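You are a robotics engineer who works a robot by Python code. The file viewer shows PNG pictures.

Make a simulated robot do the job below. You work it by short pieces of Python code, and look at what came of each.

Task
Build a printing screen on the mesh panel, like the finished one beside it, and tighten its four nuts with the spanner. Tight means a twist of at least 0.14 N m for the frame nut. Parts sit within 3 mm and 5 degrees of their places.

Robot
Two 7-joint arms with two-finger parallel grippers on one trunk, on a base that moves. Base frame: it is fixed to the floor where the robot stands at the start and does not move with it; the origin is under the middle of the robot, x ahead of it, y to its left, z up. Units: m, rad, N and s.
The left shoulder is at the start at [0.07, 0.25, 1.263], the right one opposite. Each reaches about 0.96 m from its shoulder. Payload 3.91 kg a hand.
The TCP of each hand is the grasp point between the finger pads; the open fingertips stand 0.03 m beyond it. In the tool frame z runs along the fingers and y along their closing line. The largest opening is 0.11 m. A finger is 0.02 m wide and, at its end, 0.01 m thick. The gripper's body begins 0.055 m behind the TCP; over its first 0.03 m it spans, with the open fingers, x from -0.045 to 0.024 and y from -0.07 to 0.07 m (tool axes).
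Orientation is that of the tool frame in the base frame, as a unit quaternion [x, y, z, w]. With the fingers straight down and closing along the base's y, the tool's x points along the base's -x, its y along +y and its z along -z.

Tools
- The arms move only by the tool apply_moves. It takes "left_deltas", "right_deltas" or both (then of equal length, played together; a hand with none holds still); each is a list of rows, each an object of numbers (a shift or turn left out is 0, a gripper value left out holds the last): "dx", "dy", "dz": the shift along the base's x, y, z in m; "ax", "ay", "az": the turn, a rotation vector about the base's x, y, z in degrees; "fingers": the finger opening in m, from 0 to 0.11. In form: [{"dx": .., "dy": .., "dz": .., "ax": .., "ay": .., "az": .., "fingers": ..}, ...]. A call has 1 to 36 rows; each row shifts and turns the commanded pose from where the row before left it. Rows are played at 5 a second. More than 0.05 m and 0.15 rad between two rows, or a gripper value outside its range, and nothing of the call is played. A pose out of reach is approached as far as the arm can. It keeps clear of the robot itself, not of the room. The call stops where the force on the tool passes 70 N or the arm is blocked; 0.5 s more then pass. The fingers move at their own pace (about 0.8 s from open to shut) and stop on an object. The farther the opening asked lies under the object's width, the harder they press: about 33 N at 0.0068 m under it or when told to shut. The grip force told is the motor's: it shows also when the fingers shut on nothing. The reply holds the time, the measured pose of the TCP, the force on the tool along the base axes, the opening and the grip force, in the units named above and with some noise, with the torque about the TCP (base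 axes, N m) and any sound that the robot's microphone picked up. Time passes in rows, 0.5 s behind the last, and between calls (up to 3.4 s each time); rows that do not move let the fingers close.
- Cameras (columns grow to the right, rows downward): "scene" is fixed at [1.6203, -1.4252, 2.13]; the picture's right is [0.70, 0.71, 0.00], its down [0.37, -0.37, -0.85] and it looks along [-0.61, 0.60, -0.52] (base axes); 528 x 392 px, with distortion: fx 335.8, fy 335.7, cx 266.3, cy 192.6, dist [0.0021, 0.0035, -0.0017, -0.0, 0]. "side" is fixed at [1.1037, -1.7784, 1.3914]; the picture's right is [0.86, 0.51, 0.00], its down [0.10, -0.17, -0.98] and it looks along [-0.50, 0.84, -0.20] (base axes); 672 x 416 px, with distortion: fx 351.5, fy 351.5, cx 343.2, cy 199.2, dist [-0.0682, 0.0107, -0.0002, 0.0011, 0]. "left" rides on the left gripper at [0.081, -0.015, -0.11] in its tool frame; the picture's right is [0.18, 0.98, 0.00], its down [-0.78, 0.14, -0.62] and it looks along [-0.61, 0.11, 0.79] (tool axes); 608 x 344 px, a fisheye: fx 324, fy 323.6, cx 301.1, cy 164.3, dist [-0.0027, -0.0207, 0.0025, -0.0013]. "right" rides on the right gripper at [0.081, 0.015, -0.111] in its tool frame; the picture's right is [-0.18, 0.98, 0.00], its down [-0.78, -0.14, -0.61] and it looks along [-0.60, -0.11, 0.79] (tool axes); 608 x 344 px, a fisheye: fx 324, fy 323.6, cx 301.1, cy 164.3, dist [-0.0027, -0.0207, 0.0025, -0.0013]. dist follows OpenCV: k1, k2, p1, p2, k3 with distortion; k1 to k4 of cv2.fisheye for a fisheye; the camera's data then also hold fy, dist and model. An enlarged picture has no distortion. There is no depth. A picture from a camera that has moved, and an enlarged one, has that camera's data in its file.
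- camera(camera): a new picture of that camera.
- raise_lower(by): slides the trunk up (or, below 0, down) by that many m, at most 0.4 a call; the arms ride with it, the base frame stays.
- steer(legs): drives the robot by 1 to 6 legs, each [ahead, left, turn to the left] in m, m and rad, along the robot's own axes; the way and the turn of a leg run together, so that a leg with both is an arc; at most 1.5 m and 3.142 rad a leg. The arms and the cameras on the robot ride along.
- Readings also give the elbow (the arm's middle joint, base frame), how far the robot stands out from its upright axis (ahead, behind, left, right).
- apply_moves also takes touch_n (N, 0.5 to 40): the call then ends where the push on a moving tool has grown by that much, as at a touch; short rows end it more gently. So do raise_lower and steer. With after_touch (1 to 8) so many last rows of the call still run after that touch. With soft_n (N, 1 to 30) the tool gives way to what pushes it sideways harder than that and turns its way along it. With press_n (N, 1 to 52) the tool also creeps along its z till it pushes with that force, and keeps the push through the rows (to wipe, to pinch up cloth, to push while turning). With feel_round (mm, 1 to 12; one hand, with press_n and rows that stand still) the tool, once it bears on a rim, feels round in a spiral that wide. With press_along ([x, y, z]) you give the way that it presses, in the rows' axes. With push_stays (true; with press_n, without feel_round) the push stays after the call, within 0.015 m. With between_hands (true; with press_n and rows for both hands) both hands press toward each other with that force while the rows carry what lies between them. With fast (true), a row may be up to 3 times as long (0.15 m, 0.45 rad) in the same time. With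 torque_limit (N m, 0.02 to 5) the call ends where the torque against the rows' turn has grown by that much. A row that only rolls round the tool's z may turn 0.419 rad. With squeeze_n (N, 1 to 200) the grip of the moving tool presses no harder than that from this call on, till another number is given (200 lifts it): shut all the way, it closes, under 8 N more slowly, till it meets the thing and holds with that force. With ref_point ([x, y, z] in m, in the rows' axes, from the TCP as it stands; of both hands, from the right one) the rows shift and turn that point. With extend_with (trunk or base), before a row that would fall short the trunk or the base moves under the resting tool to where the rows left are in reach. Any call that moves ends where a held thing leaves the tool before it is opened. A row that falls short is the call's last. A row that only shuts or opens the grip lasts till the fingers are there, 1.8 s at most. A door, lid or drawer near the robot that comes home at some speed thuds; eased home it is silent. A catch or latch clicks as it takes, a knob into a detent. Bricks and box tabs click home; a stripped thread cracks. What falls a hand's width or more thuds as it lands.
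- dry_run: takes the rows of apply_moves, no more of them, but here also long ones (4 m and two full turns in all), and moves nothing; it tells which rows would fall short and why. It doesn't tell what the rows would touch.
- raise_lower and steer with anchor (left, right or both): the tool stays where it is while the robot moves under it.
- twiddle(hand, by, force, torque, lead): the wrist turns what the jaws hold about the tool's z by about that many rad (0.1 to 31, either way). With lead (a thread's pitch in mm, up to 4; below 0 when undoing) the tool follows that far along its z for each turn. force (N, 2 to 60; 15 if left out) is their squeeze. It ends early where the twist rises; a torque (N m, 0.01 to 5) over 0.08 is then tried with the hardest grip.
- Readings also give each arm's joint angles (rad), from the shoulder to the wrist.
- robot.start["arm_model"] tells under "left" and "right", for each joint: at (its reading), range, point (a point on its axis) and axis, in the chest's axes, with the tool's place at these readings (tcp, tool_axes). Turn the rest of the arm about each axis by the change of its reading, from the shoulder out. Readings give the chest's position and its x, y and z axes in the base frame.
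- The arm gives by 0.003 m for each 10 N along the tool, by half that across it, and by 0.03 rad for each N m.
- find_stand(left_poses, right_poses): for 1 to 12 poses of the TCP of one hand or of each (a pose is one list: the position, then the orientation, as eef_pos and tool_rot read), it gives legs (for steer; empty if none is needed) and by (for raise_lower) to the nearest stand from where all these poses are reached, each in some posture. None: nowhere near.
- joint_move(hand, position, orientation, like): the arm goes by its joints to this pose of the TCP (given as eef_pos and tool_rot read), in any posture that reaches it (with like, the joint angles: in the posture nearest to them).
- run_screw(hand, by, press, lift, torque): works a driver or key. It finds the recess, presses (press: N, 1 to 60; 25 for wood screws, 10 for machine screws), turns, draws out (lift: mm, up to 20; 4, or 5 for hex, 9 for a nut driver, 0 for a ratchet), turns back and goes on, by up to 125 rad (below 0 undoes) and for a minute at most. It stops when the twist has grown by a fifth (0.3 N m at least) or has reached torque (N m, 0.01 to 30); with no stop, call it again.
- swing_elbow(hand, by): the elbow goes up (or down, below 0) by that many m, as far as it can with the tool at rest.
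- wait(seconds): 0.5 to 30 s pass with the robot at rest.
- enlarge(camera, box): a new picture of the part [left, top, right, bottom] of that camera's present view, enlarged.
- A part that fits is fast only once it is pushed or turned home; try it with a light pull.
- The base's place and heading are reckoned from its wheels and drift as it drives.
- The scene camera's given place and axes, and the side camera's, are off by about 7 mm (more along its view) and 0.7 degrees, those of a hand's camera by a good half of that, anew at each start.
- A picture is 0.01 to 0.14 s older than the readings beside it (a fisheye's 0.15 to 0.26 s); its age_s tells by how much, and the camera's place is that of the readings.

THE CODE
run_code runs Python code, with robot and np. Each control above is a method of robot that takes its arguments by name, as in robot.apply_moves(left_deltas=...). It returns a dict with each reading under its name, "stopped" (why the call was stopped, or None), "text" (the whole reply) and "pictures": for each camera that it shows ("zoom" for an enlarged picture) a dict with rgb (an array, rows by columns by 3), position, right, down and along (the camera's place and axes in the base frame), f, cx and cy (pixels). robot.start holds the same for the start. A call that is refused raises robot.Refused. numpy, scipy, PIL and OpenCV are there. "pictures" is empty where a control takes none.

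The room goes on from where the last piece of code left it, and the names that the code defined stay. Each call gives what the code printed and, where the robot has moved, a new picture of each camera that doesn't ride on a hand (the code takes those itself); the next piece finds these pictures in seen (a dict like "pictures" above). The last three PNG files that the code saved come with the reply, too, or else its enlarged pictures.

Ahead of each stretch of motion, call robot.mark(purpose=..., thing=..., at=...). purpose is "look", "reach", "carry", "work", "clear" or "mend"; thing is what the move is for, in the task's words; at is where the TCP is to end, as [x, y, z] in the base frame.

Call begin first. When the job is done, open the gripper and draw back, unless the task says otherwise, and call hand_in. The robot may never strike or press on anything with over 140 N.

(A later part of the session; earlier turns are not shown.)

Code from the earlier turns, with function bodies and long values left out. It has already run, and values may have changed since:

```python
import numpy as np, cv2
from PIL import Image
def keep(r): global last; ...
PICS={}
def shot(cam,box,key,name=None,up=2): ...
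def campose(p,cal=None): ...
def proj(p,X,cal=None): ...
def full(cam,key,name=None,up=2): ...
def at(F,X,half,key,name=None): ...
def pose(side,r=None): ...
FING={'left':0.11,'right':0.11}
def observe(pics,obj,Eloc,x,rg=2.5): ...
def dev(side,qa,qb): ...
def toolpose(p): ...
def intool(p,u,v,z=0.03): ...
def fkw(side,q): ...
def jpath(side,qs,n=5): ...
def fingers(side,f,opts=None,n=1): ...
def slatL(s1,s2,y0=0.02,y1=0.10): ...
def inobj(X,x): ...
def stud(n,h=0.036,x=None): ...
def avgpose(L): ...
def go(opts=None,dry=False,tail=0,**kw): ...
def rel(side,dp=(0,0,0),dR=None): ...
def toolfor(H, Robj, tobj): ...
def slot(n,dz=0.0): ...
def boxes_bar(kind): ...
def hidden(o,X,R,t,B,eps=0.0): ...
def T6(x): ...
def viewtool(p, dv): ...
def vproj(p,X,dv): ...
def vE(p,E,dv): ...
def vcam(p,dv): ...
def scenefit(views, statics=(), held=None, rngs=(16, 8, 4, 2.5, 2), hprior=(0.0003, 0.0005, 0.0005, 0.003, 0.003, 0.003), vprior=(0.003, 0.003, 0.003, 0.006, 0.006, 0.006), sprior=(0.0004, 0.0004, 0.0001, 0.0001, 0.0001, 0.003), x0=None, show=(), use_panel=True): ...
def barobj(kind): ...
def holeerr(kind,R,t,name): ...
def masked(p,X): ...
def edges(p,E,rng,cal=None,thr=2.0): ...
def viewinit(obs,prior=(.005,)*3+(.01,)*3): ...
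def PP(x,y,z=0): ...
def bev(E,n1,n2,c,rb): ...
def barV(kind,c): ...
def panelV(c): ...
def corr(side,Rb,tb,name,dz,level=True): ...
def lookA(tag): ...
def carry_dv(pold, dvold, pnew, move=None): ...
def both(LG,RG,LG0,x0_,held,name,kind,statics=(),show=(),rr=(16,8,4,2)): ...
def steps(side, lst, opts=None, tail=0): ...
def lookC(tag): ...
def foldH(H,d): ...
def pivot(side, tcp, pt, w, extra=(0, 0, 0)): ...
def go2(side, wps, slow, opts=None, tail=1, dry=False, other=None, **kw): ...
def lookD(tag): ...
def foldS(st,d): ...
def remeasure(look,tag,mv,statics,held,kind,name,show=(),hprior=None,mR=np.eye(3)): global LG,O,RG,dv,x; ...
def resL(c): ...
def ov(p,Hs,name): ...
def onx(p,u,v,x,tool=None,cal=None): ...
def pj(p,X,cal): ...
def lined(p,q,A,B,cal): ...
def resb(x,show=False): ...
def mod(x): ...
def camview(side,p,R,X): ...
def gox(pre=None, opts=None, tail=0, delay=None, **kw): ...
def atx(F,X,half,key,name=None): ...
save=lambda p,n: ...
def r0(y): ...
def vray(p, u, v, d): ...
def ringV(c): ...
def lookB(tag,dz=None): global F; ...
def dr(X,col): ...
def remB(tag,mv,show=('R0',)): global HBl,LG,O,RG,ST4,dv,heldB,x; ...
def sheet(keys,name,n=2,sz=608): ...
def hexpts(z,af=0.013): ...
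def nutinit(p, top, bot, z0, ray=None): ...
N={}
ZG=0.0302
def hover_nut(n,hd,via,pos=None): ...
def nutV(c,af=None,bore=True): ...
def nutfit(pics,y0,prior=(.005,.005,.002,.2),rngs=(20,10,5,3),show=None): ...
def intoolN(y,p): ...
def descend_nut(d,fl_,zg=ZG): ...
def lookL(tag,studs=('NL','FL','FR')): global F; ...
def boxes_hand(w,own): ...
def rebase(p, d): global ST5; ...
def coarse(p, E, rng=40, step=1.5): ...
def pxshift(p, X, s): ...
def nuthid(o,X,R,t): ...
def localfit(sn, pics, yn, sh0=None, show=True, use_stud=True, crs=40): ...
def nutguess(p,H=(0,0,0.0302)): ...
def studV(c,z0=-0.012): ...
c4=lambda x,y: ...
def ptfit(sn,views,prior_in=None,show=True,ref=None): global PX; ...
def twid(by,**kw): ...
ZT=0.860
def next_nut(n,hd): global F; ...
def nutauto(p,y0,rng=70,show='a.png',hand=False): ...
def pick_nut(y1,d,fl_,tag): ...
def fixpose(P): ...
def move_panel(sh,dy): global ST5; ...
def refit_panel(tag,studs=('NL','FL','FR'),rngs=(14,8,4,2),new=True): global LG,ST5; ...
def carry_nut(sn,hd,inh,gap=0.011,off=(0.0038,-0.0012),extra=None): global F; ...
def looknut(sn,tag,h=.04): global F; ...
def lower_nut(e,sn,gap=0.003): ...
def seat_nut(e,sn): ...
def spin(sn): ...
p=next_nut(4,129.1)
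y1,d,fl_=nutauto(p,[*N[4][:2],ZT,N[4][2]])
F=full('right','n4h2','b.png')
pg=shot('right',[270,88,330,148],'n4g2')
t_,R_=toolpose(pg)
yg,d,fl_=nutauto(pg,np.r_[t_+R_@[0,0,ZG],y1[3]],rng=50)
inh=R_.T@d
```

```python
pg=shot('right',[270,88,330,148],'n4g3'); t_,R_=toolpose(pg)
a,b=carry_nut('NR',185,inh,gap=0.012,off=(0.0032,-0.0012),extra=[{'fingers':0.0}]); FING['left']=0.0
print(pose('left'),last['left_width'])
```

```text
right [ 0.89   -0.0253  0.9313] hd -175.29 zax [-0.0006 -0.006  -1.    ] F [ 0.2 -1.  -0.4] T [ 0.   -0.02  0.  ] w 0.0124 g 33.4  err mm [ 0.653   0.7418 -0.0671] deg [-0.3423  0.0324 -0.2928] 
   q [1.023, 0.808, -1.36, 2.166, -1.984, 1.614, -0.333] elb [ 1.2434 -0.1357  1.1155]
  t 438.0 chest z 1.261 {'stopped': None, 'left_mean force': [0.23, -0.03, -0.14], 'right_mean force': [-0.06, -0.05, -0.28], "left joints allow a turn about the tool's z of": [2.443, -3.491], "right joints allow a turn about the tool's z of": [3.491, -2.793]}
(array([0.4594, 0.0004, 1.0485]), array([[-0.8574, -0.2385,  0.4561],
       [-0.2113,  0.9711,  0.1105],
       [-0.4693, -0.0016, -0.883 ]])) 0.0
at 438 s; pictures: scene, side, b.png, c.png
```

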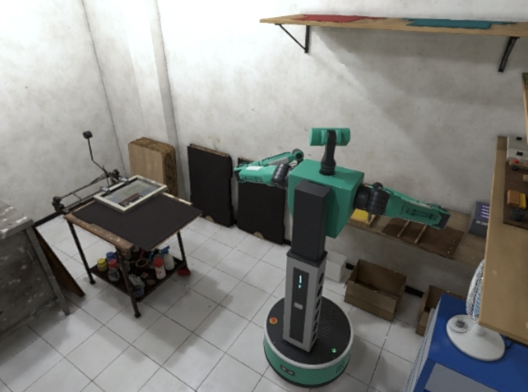

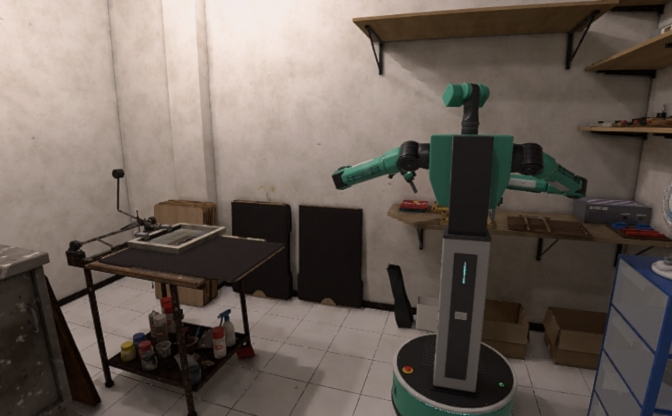

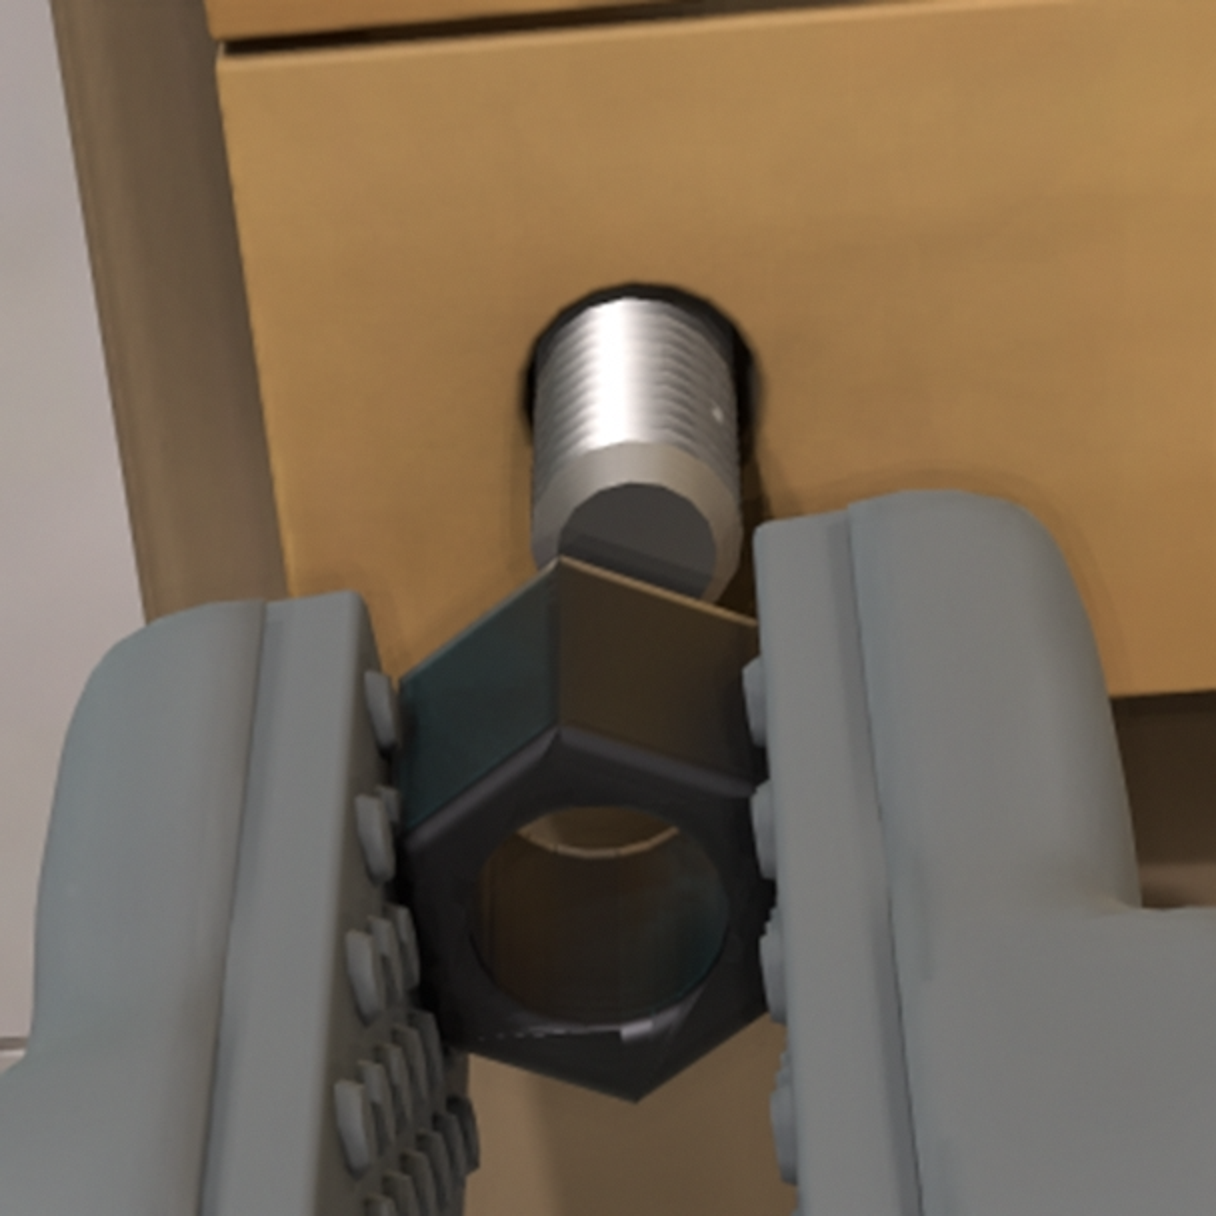

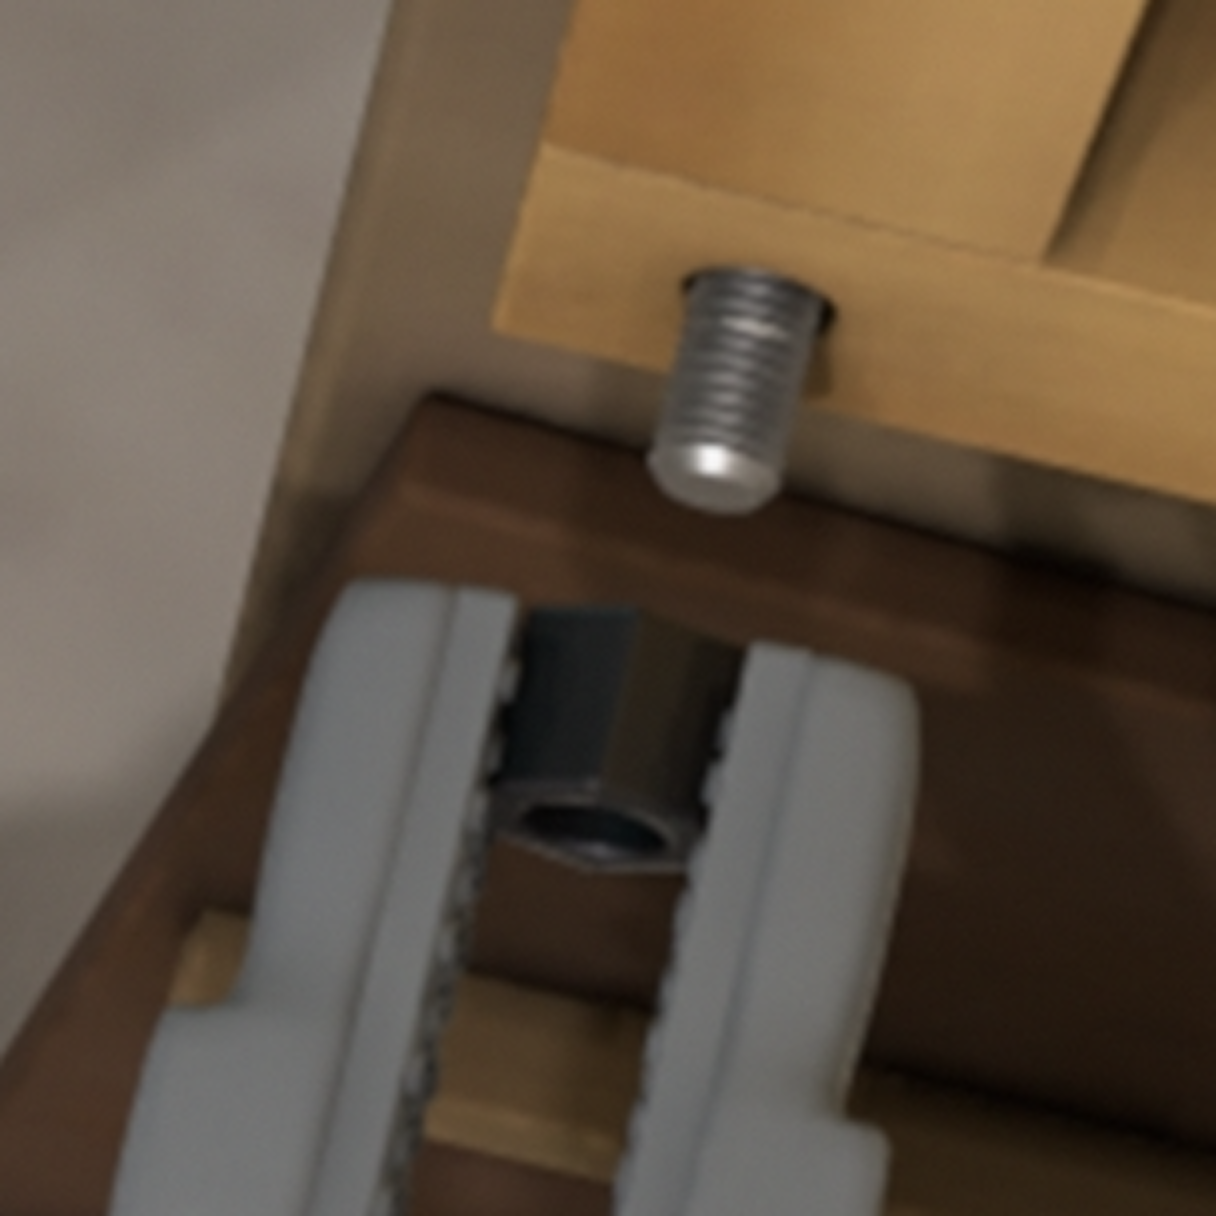

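```python
V=[(a,dict(top=(639,552),topn=(638,483),chn=(637,441),r1=(218,58),r2=(217,41),bn=(561,557),tn=(559,729),tf=(638,1101),bore=(598,915))),
   (b,dict(top=c4(714,495),r1=c4(544,144),r2=c4(494,329),r3=c4(1047,263),bn=c4(638,607),tn=c4(601,781),bore=c4(594,831),tf=c4(592,871)))]
e=ptfit('NR',V,prior_in=np.array([inh[0],0,inh[2]]),show=True); REF=PX; print(REF)
```

```text
nut bottom from stud top mm [ 2.24 -1.68 10.04] sd [0.2  0.06 0.37] in hand [ 0.11 -0.19 30.36] shifts [ 1.  -0.4  0.   0.4  0.9  0.4] max res 2.0
{'right': {'r1': array([-0.0153, -0.0146, -0.013 ]), 'r2': array([-0.016 , -0.0145, -0.013 ])}, 'left': {'r1': array([-0.0165, -0.0142, -0.013 ]), 'r2': array([ 0.0135, -0.0143, -0.013 ]), 'r3': array([-0.0168,  0.0157, -0.013 ])}}
at 438 s; pictures: z1.png
```

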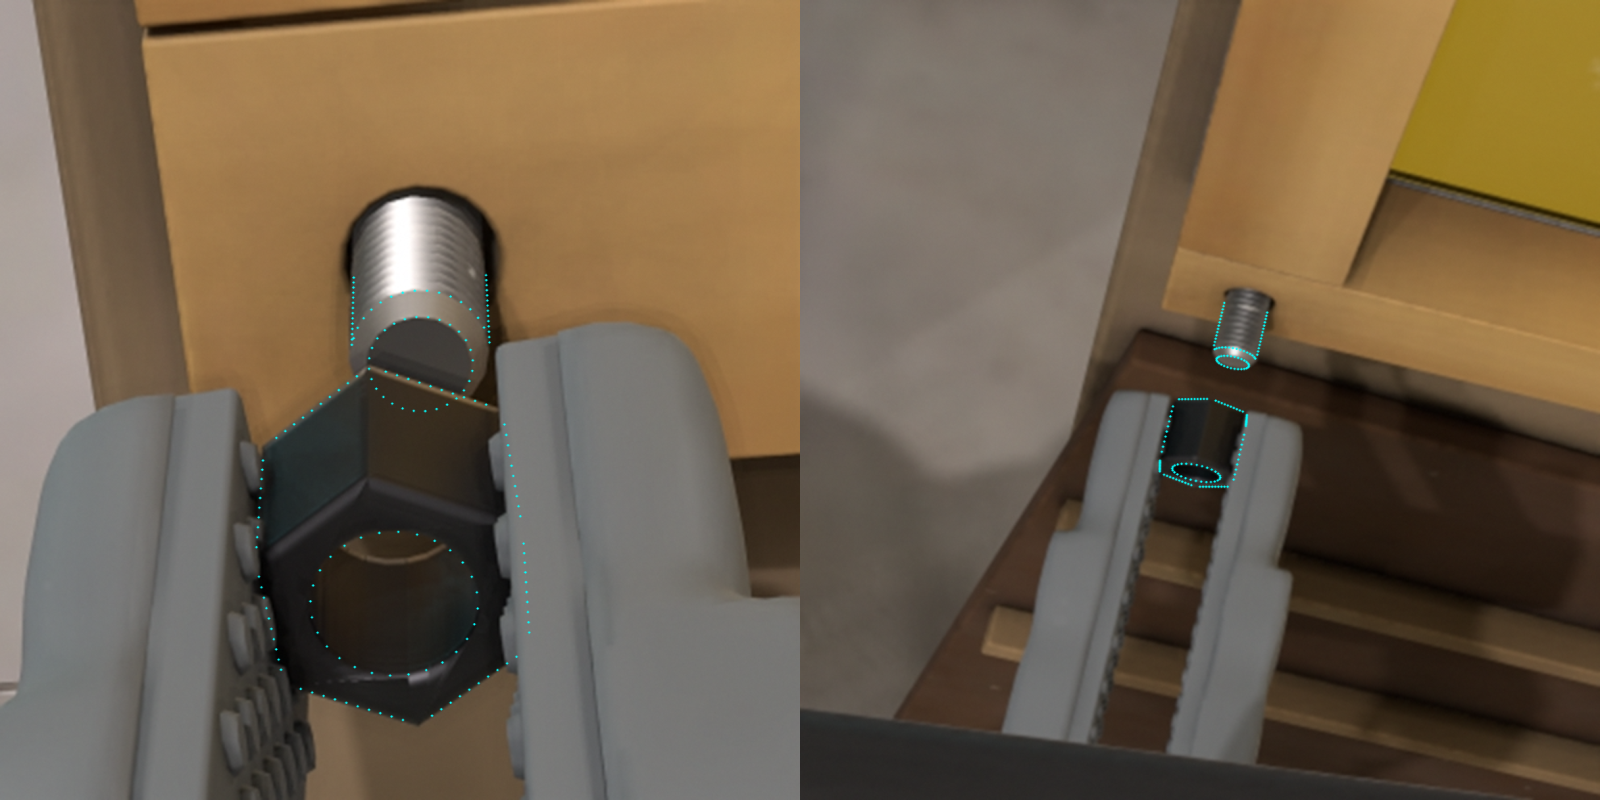

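```python
a,b=lower_nut(e,'NR')
```

```text
right [ 0.8874 -0.0248  0.9243] hd -175.18 zax [-0.0006 -0.006  -1.    ] F [0.6 0.6 0.1] T [-0.01 -0.02 -0.02] w 0.0124 g 33.4  err mm [ 0.2431 -0.3993 -0.0302] deg [-0.3422  0.0323 -0.1801] 
   q [1.014, 0.801, -1.367, 2.154, -1.997, 1.606, -0.337] elb [ 1.2449 -0.1396  1.111 ]
  t 439.4 chest z 1.261 {'stopped': None, 'left_mean force': [-0.43, 0.6, -0.03], 'right_mean force': [-0.07, -0.04, -0.36], "right joints allow a turn about the tool's z of": [3.491, -2.793]}
at 439 s; pictures: scene, side, b.png, c.png
```

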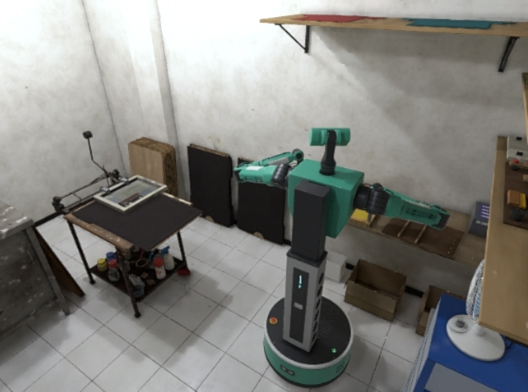

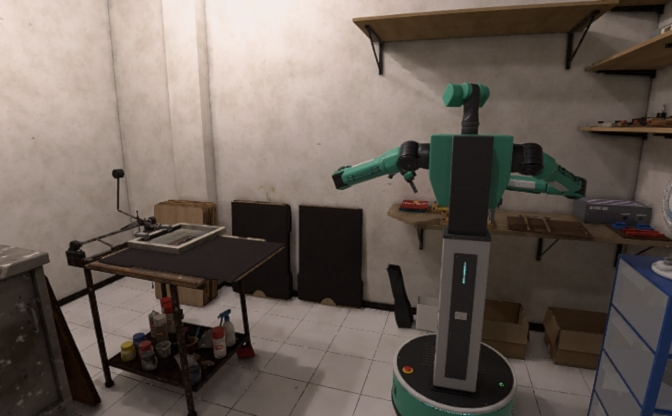

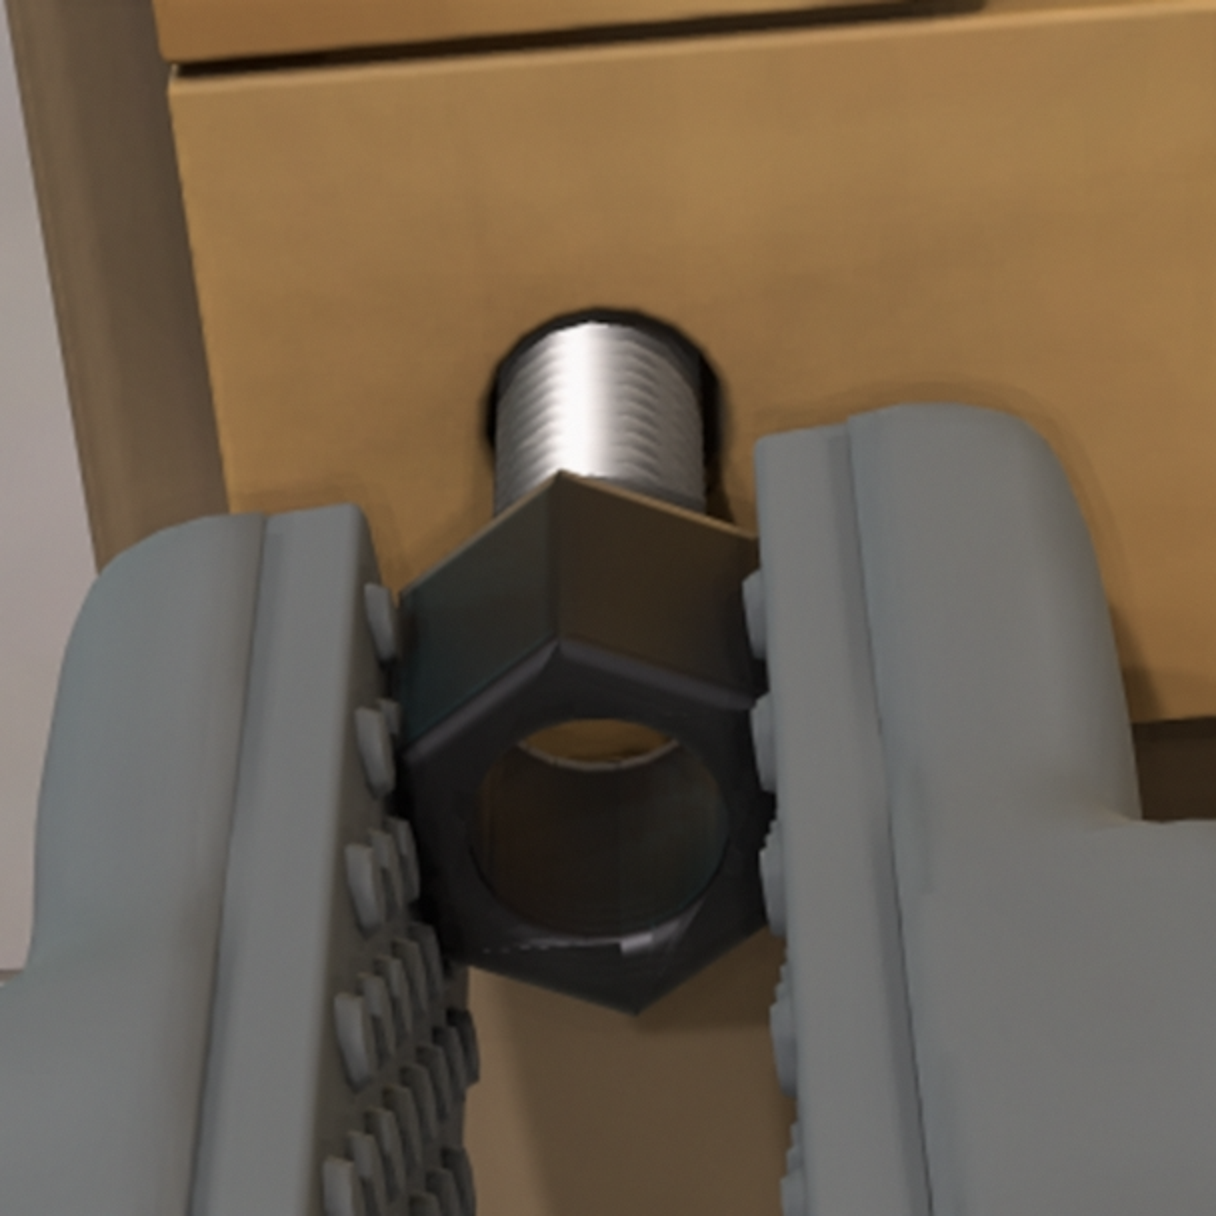

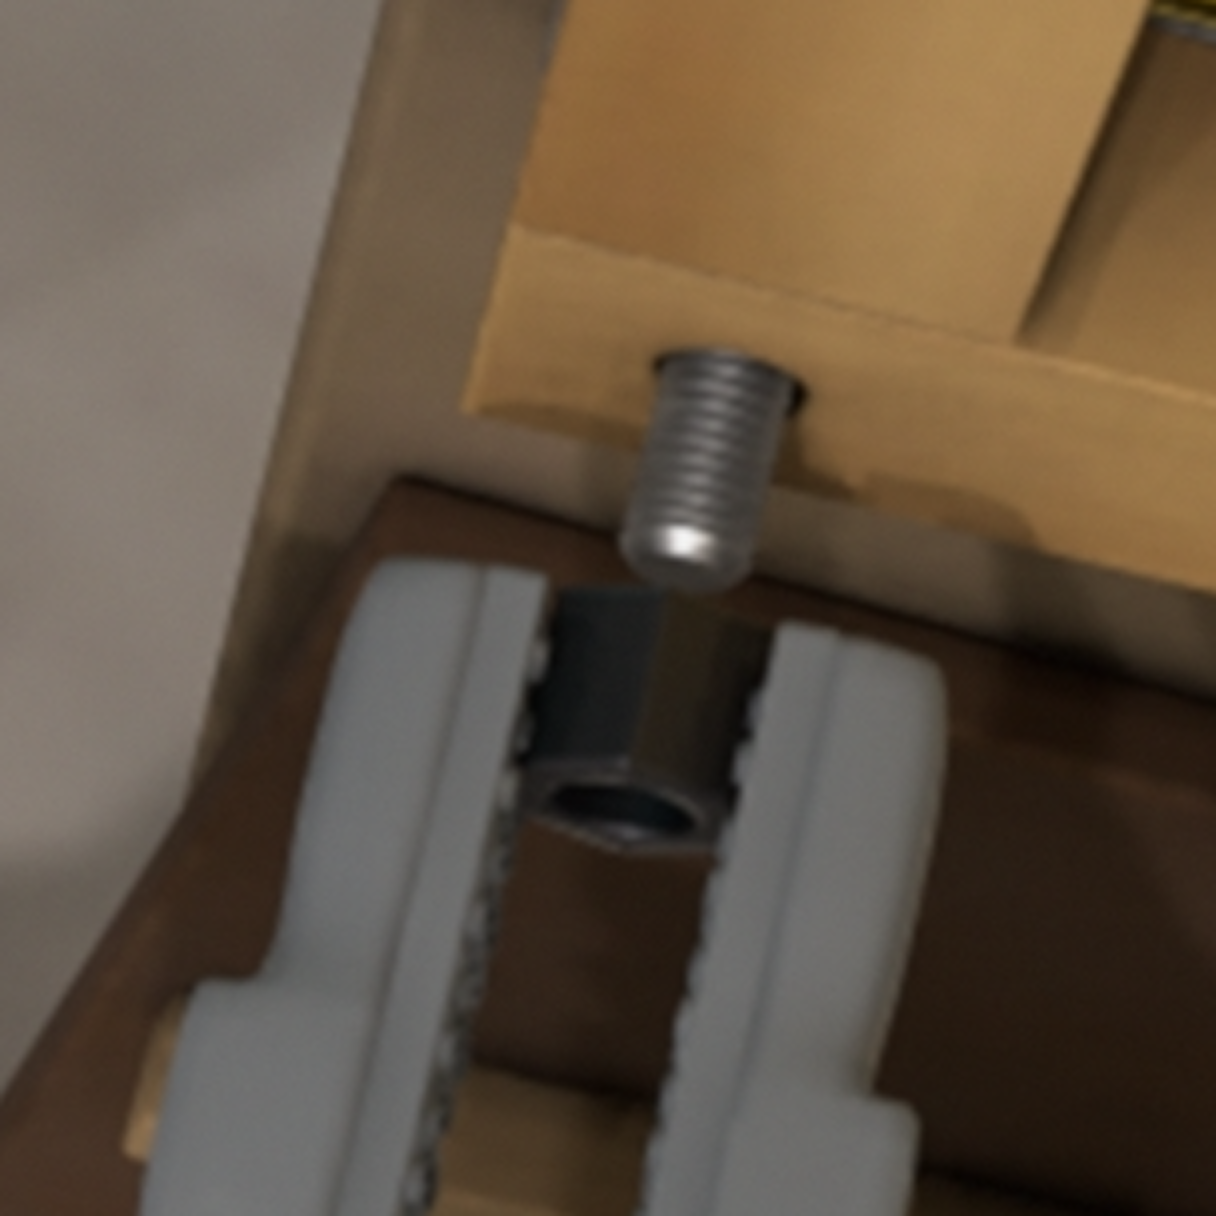

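```python
V=[(a,dict(r1=(171,83),r2=(168,63),bn=(561,470),tn=(559,642),tf=(638,1014),bore=(598,828))),
   (b,dict(top=c4(685,576),r1=c4(515,225),r2=c4(465,410),r3=c4(1018,344),bn=c4(666,587),tn=c4(630,760),bore=c4(623,810),tf=c4(621,850)))]
e=ptfit('NR',V,prior_in=np.array([0.0002,0,0.0302]),show=False,ref=REF)
```

```text
nut bottom from stud top mm [ 0.79 -0.12  3.4 ] sd [0.15 0.07 0.25] in hand [-0.   -0.2  30.55] shifts [ 1.  -0.4  0.3  0.4  1.  -0.1] max res 1.9
at 439 s; pictures: none, as the robot has not moved
```

```python
a,b=seat_nut(e,'NR')
```

```text
right [ 0.8868 -0.0238  0.9119] hd -175.18 zax [-0.0006 -0.006  -1.    ] F [-0.4 -0.6 -0.7] T [ 0.06 -0.02  0.03] w 0.0124 g 32.9  err mm [0.4834 0.4692 2.9674] deg [-0.3422  0.0323 -0.1801] 
   q [0.997, 0.796, -1.379, 2.142, -2.023, 1.588, -0.34] elb [ 1.2421 -0.1383  1.1079]
  t 442.9 chest z 1.2609 {'stopped': "stopped in row 15 (right hand): the force on the tool changed by as much as was asked; the commanded pose now lies on the row's line, as far along as the tool got", "right joints allow a turn about the tool's z of": [3.665, -2.793], 'stopped in row 15 (right hand)': "the force on the tool changed by as much as was asked; the commanded pose now lies on the row's line, as far along as the tool got"}
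went down mm 12.4 expected 11.6
at 443 s; pictures: scene, side, b.png, c.png
```

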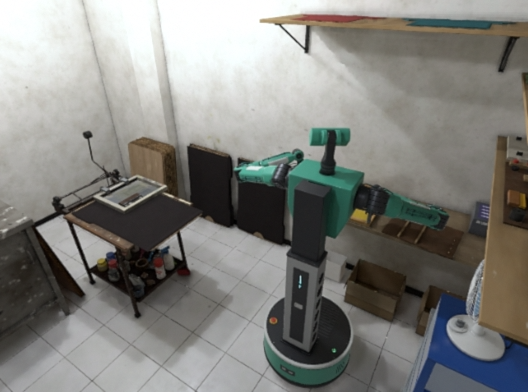

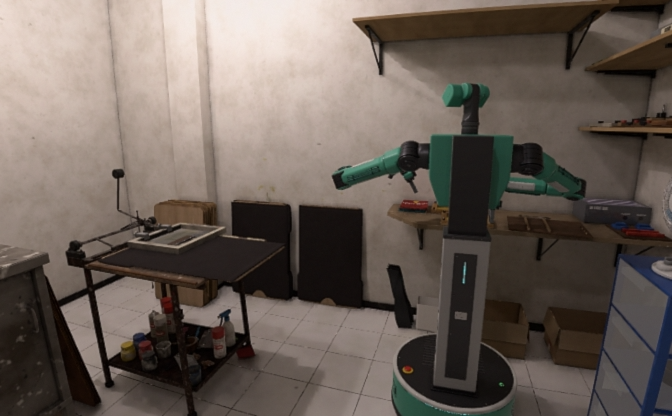

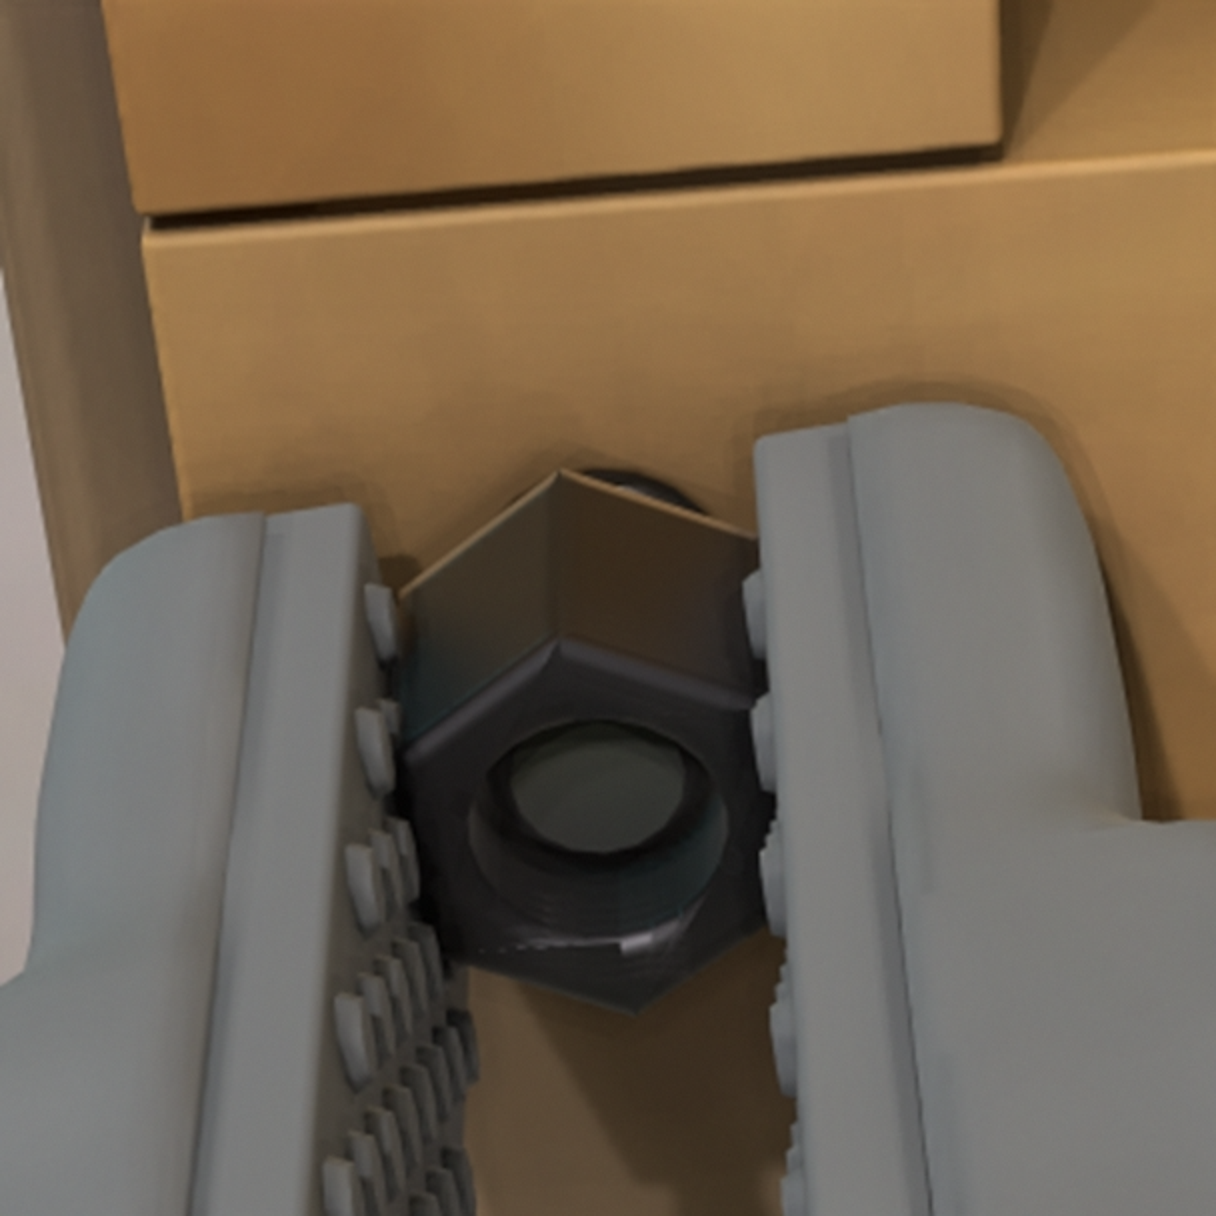

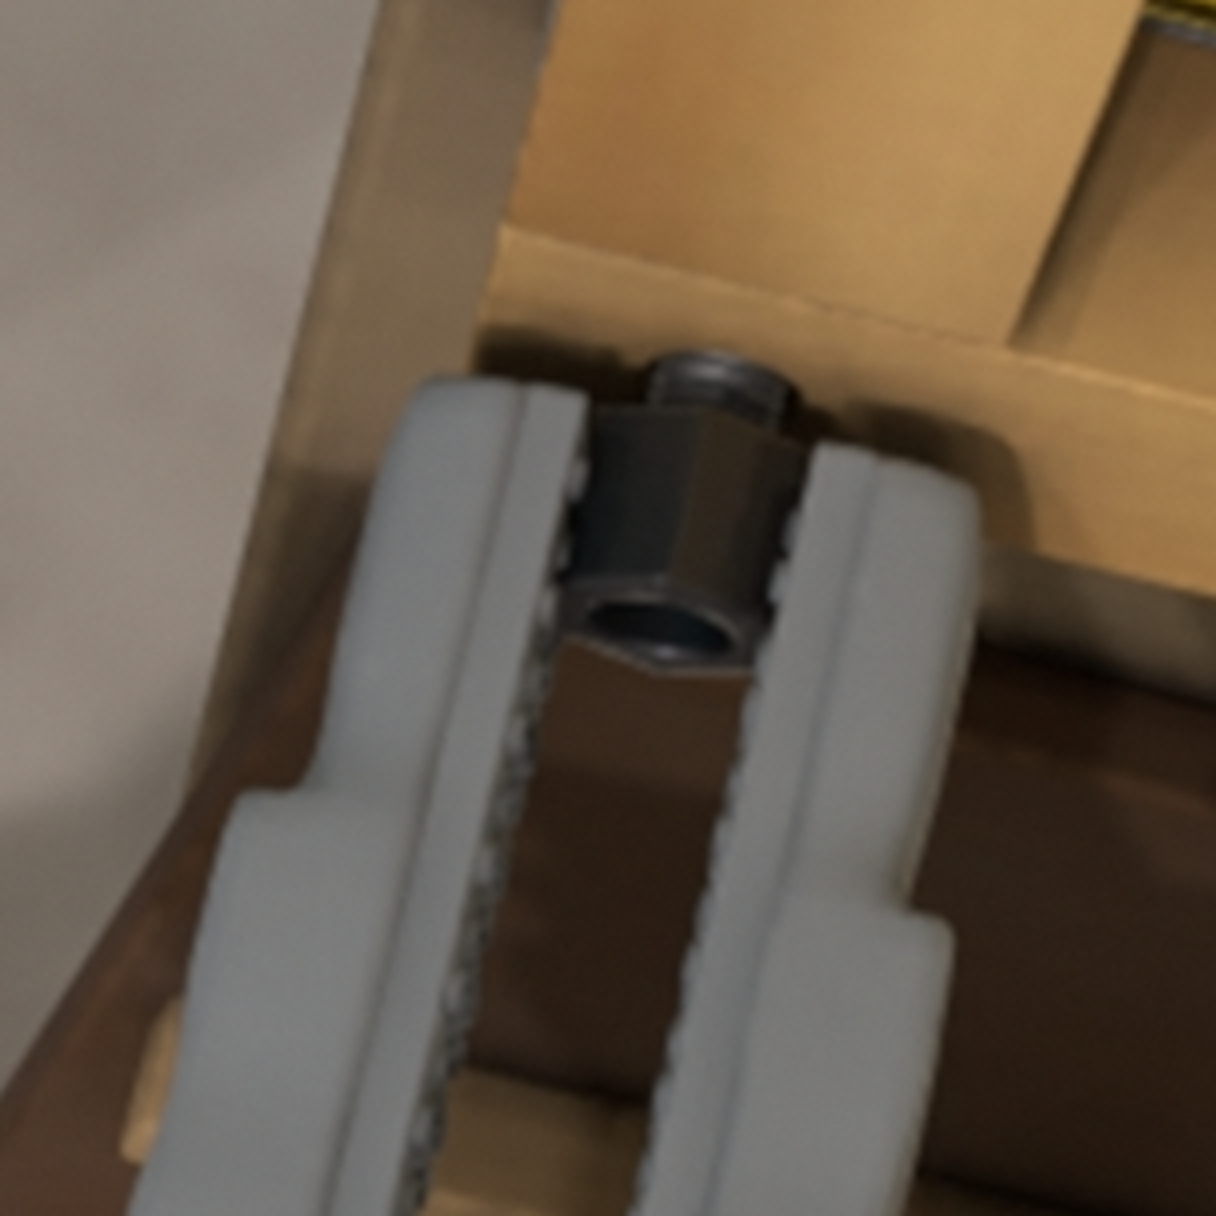

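```python
a,b=spin('NR')
```

```text
right [ 0.8894 -0.0262  0.9093] hd -6.85 zax [-0.0118  0.0024 -0.9999] F [-0.6  0.1  0.2] T [0.01 0.04 0.  ] w 0.0207 g 0.0  
   q [0.492, 0.602, -0.778, 2.147, -2.3, 1.95, 2.738] elb [ 1.1863 -0.2171  0.9728]
  t 507.1 chest z 1.2611 {'stopped': None, 'left_mean force': [0.14, 0.01, 0.15], 'right_mean force': [-0.04, 0.1, -0.09], 'fingers rolled': 22.166, 'strokes': 8}
right [ 0.8902 -0.0258  0.9106] hd 103.02 zax [-0.0069  0.0072 -1.    ] F [-0.2 -1.2 -0.1] T [-0.02 -0.    0.  ] w 0.0217 g 0.1  
   q [0.763, 0.754, -1.114, 2.149, -2.131, 1.733, 0.995] elb [ 1.2288 -0.1703  1.0484]
  t 528.3 chest z 1.2611 {'stopped': 'the twist at the wrist rose to the torque asked for', 'left_mean force': [0.12, 0.04, 0.06], 'right_mean force': [-0.11, -0.21, -0.48], 'fingers rolled': 1.501, 'strokes': 3}
rolled 23.667
at 528 s; pictures: scene, side, b.png, c.png
```

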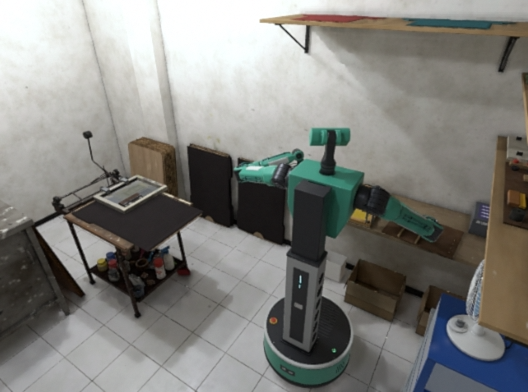

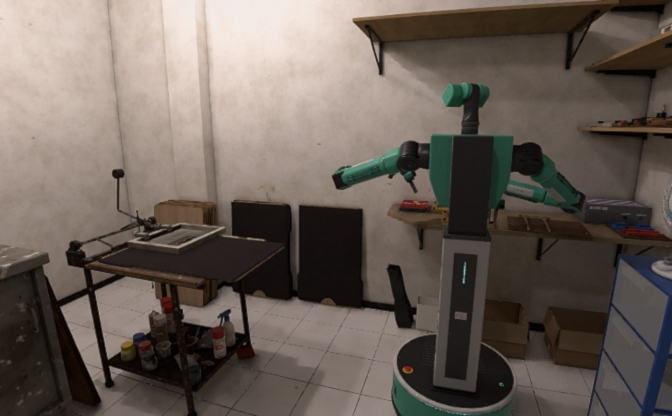

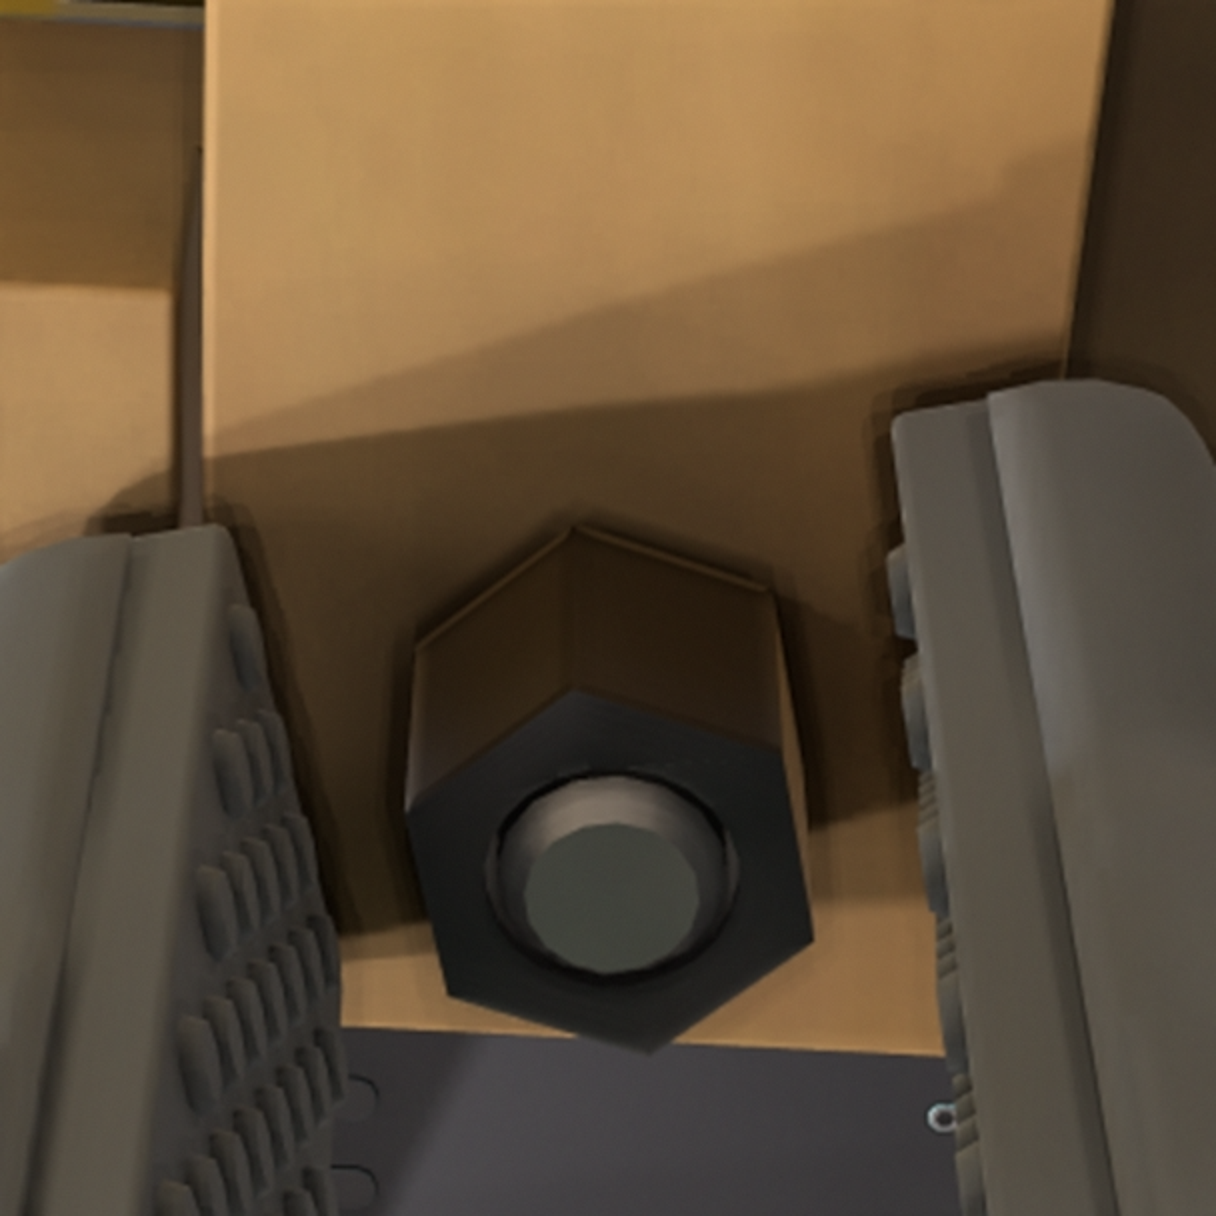

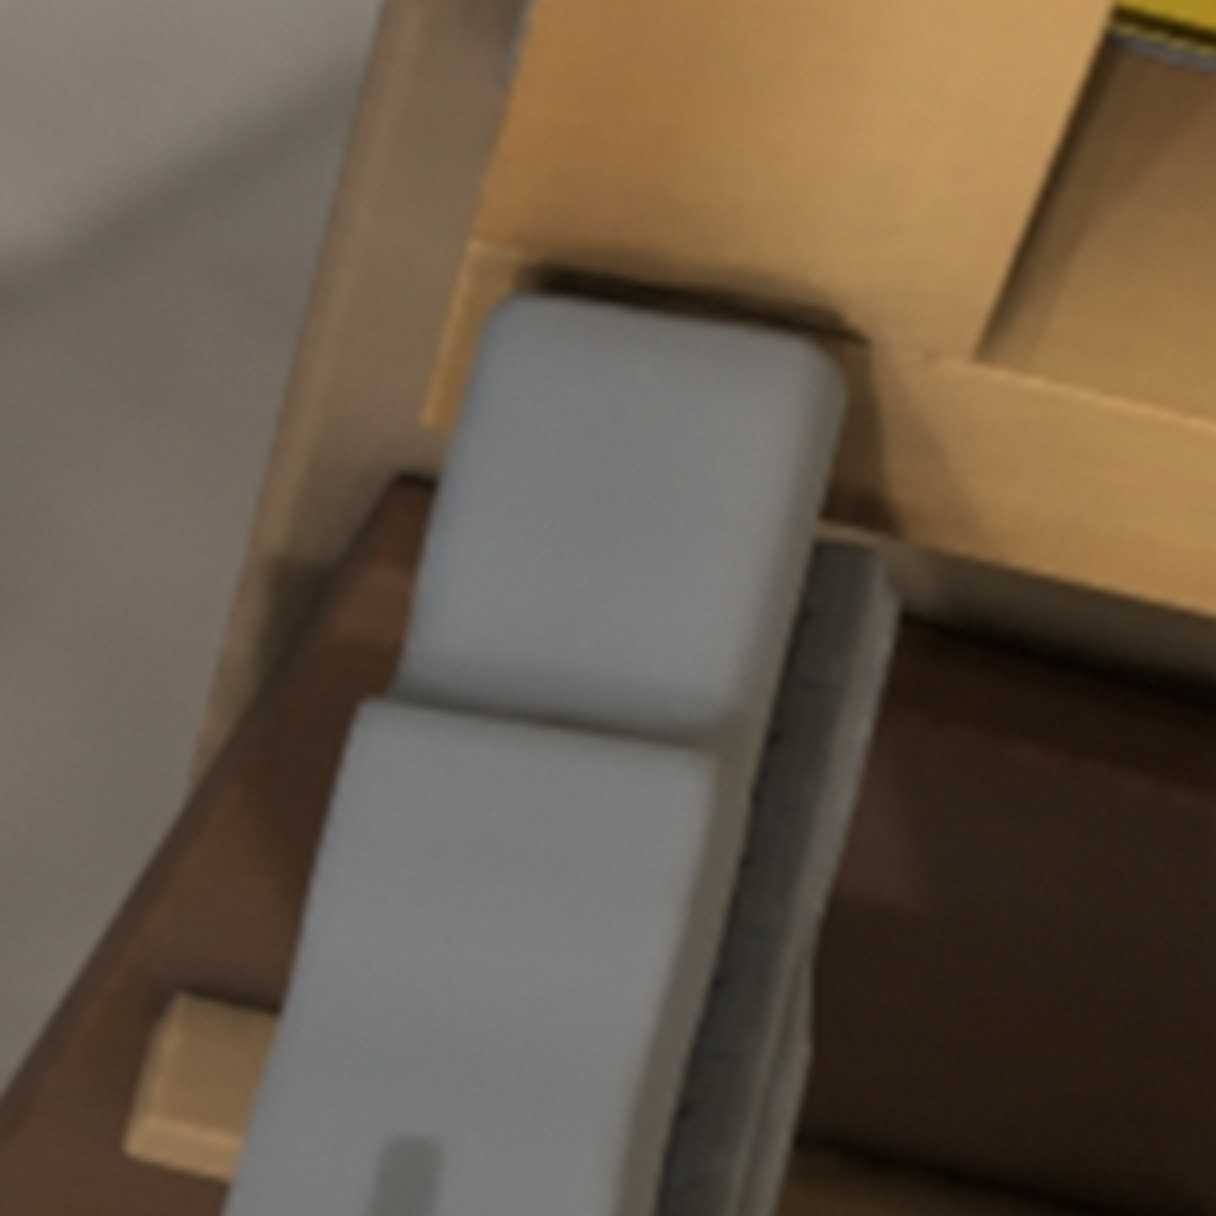

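```python
print([k for k in PICS if 'sp' in k])
for k in ['v1_sp','v2_sp','18_sp','20_sp','27_sp1','27_sp2']:
    p=PICS[k]; print(k,p['rgb'].shape,campose(p)[0],p['f'])
def big(k,name,s=2):
    im=PICS[k]['rgb']; Image.fromarray(cv2.resize(im,None,fx=s,fy=s,interpolation=cv2.INTER_CUBIC)).save(name)
big('18_sp','a.png'); big('27_sp1','b.png'); big('27_sp2','c.png')
```

```text
['v1_sp', 'v2_sp', '18_sp', '20_sp', '27_sp1', '27_sp2']
v1_sp (608, 608, 3) [ 0.6766 -0.0423  1.2943] 1560.7
v2_sp (608, 608, 3) [0.9692 0.0016 1.2088] 959.7
18_sp (608, 608, 3) [1.2973 0.0046 1.0664] 689.8
20_sp (608, 608, 3) [1.201  0.0218 1.086 ] 602.9
27_sp1 (608, 608, 3) [1.0463 0.1746 1.0437] 1106.4
27_sp2 (608, 608, 3) [1.0463 0.1746 1.0437] 1537.7
at 528 s; pictures: a.png, b.png, c.png
```

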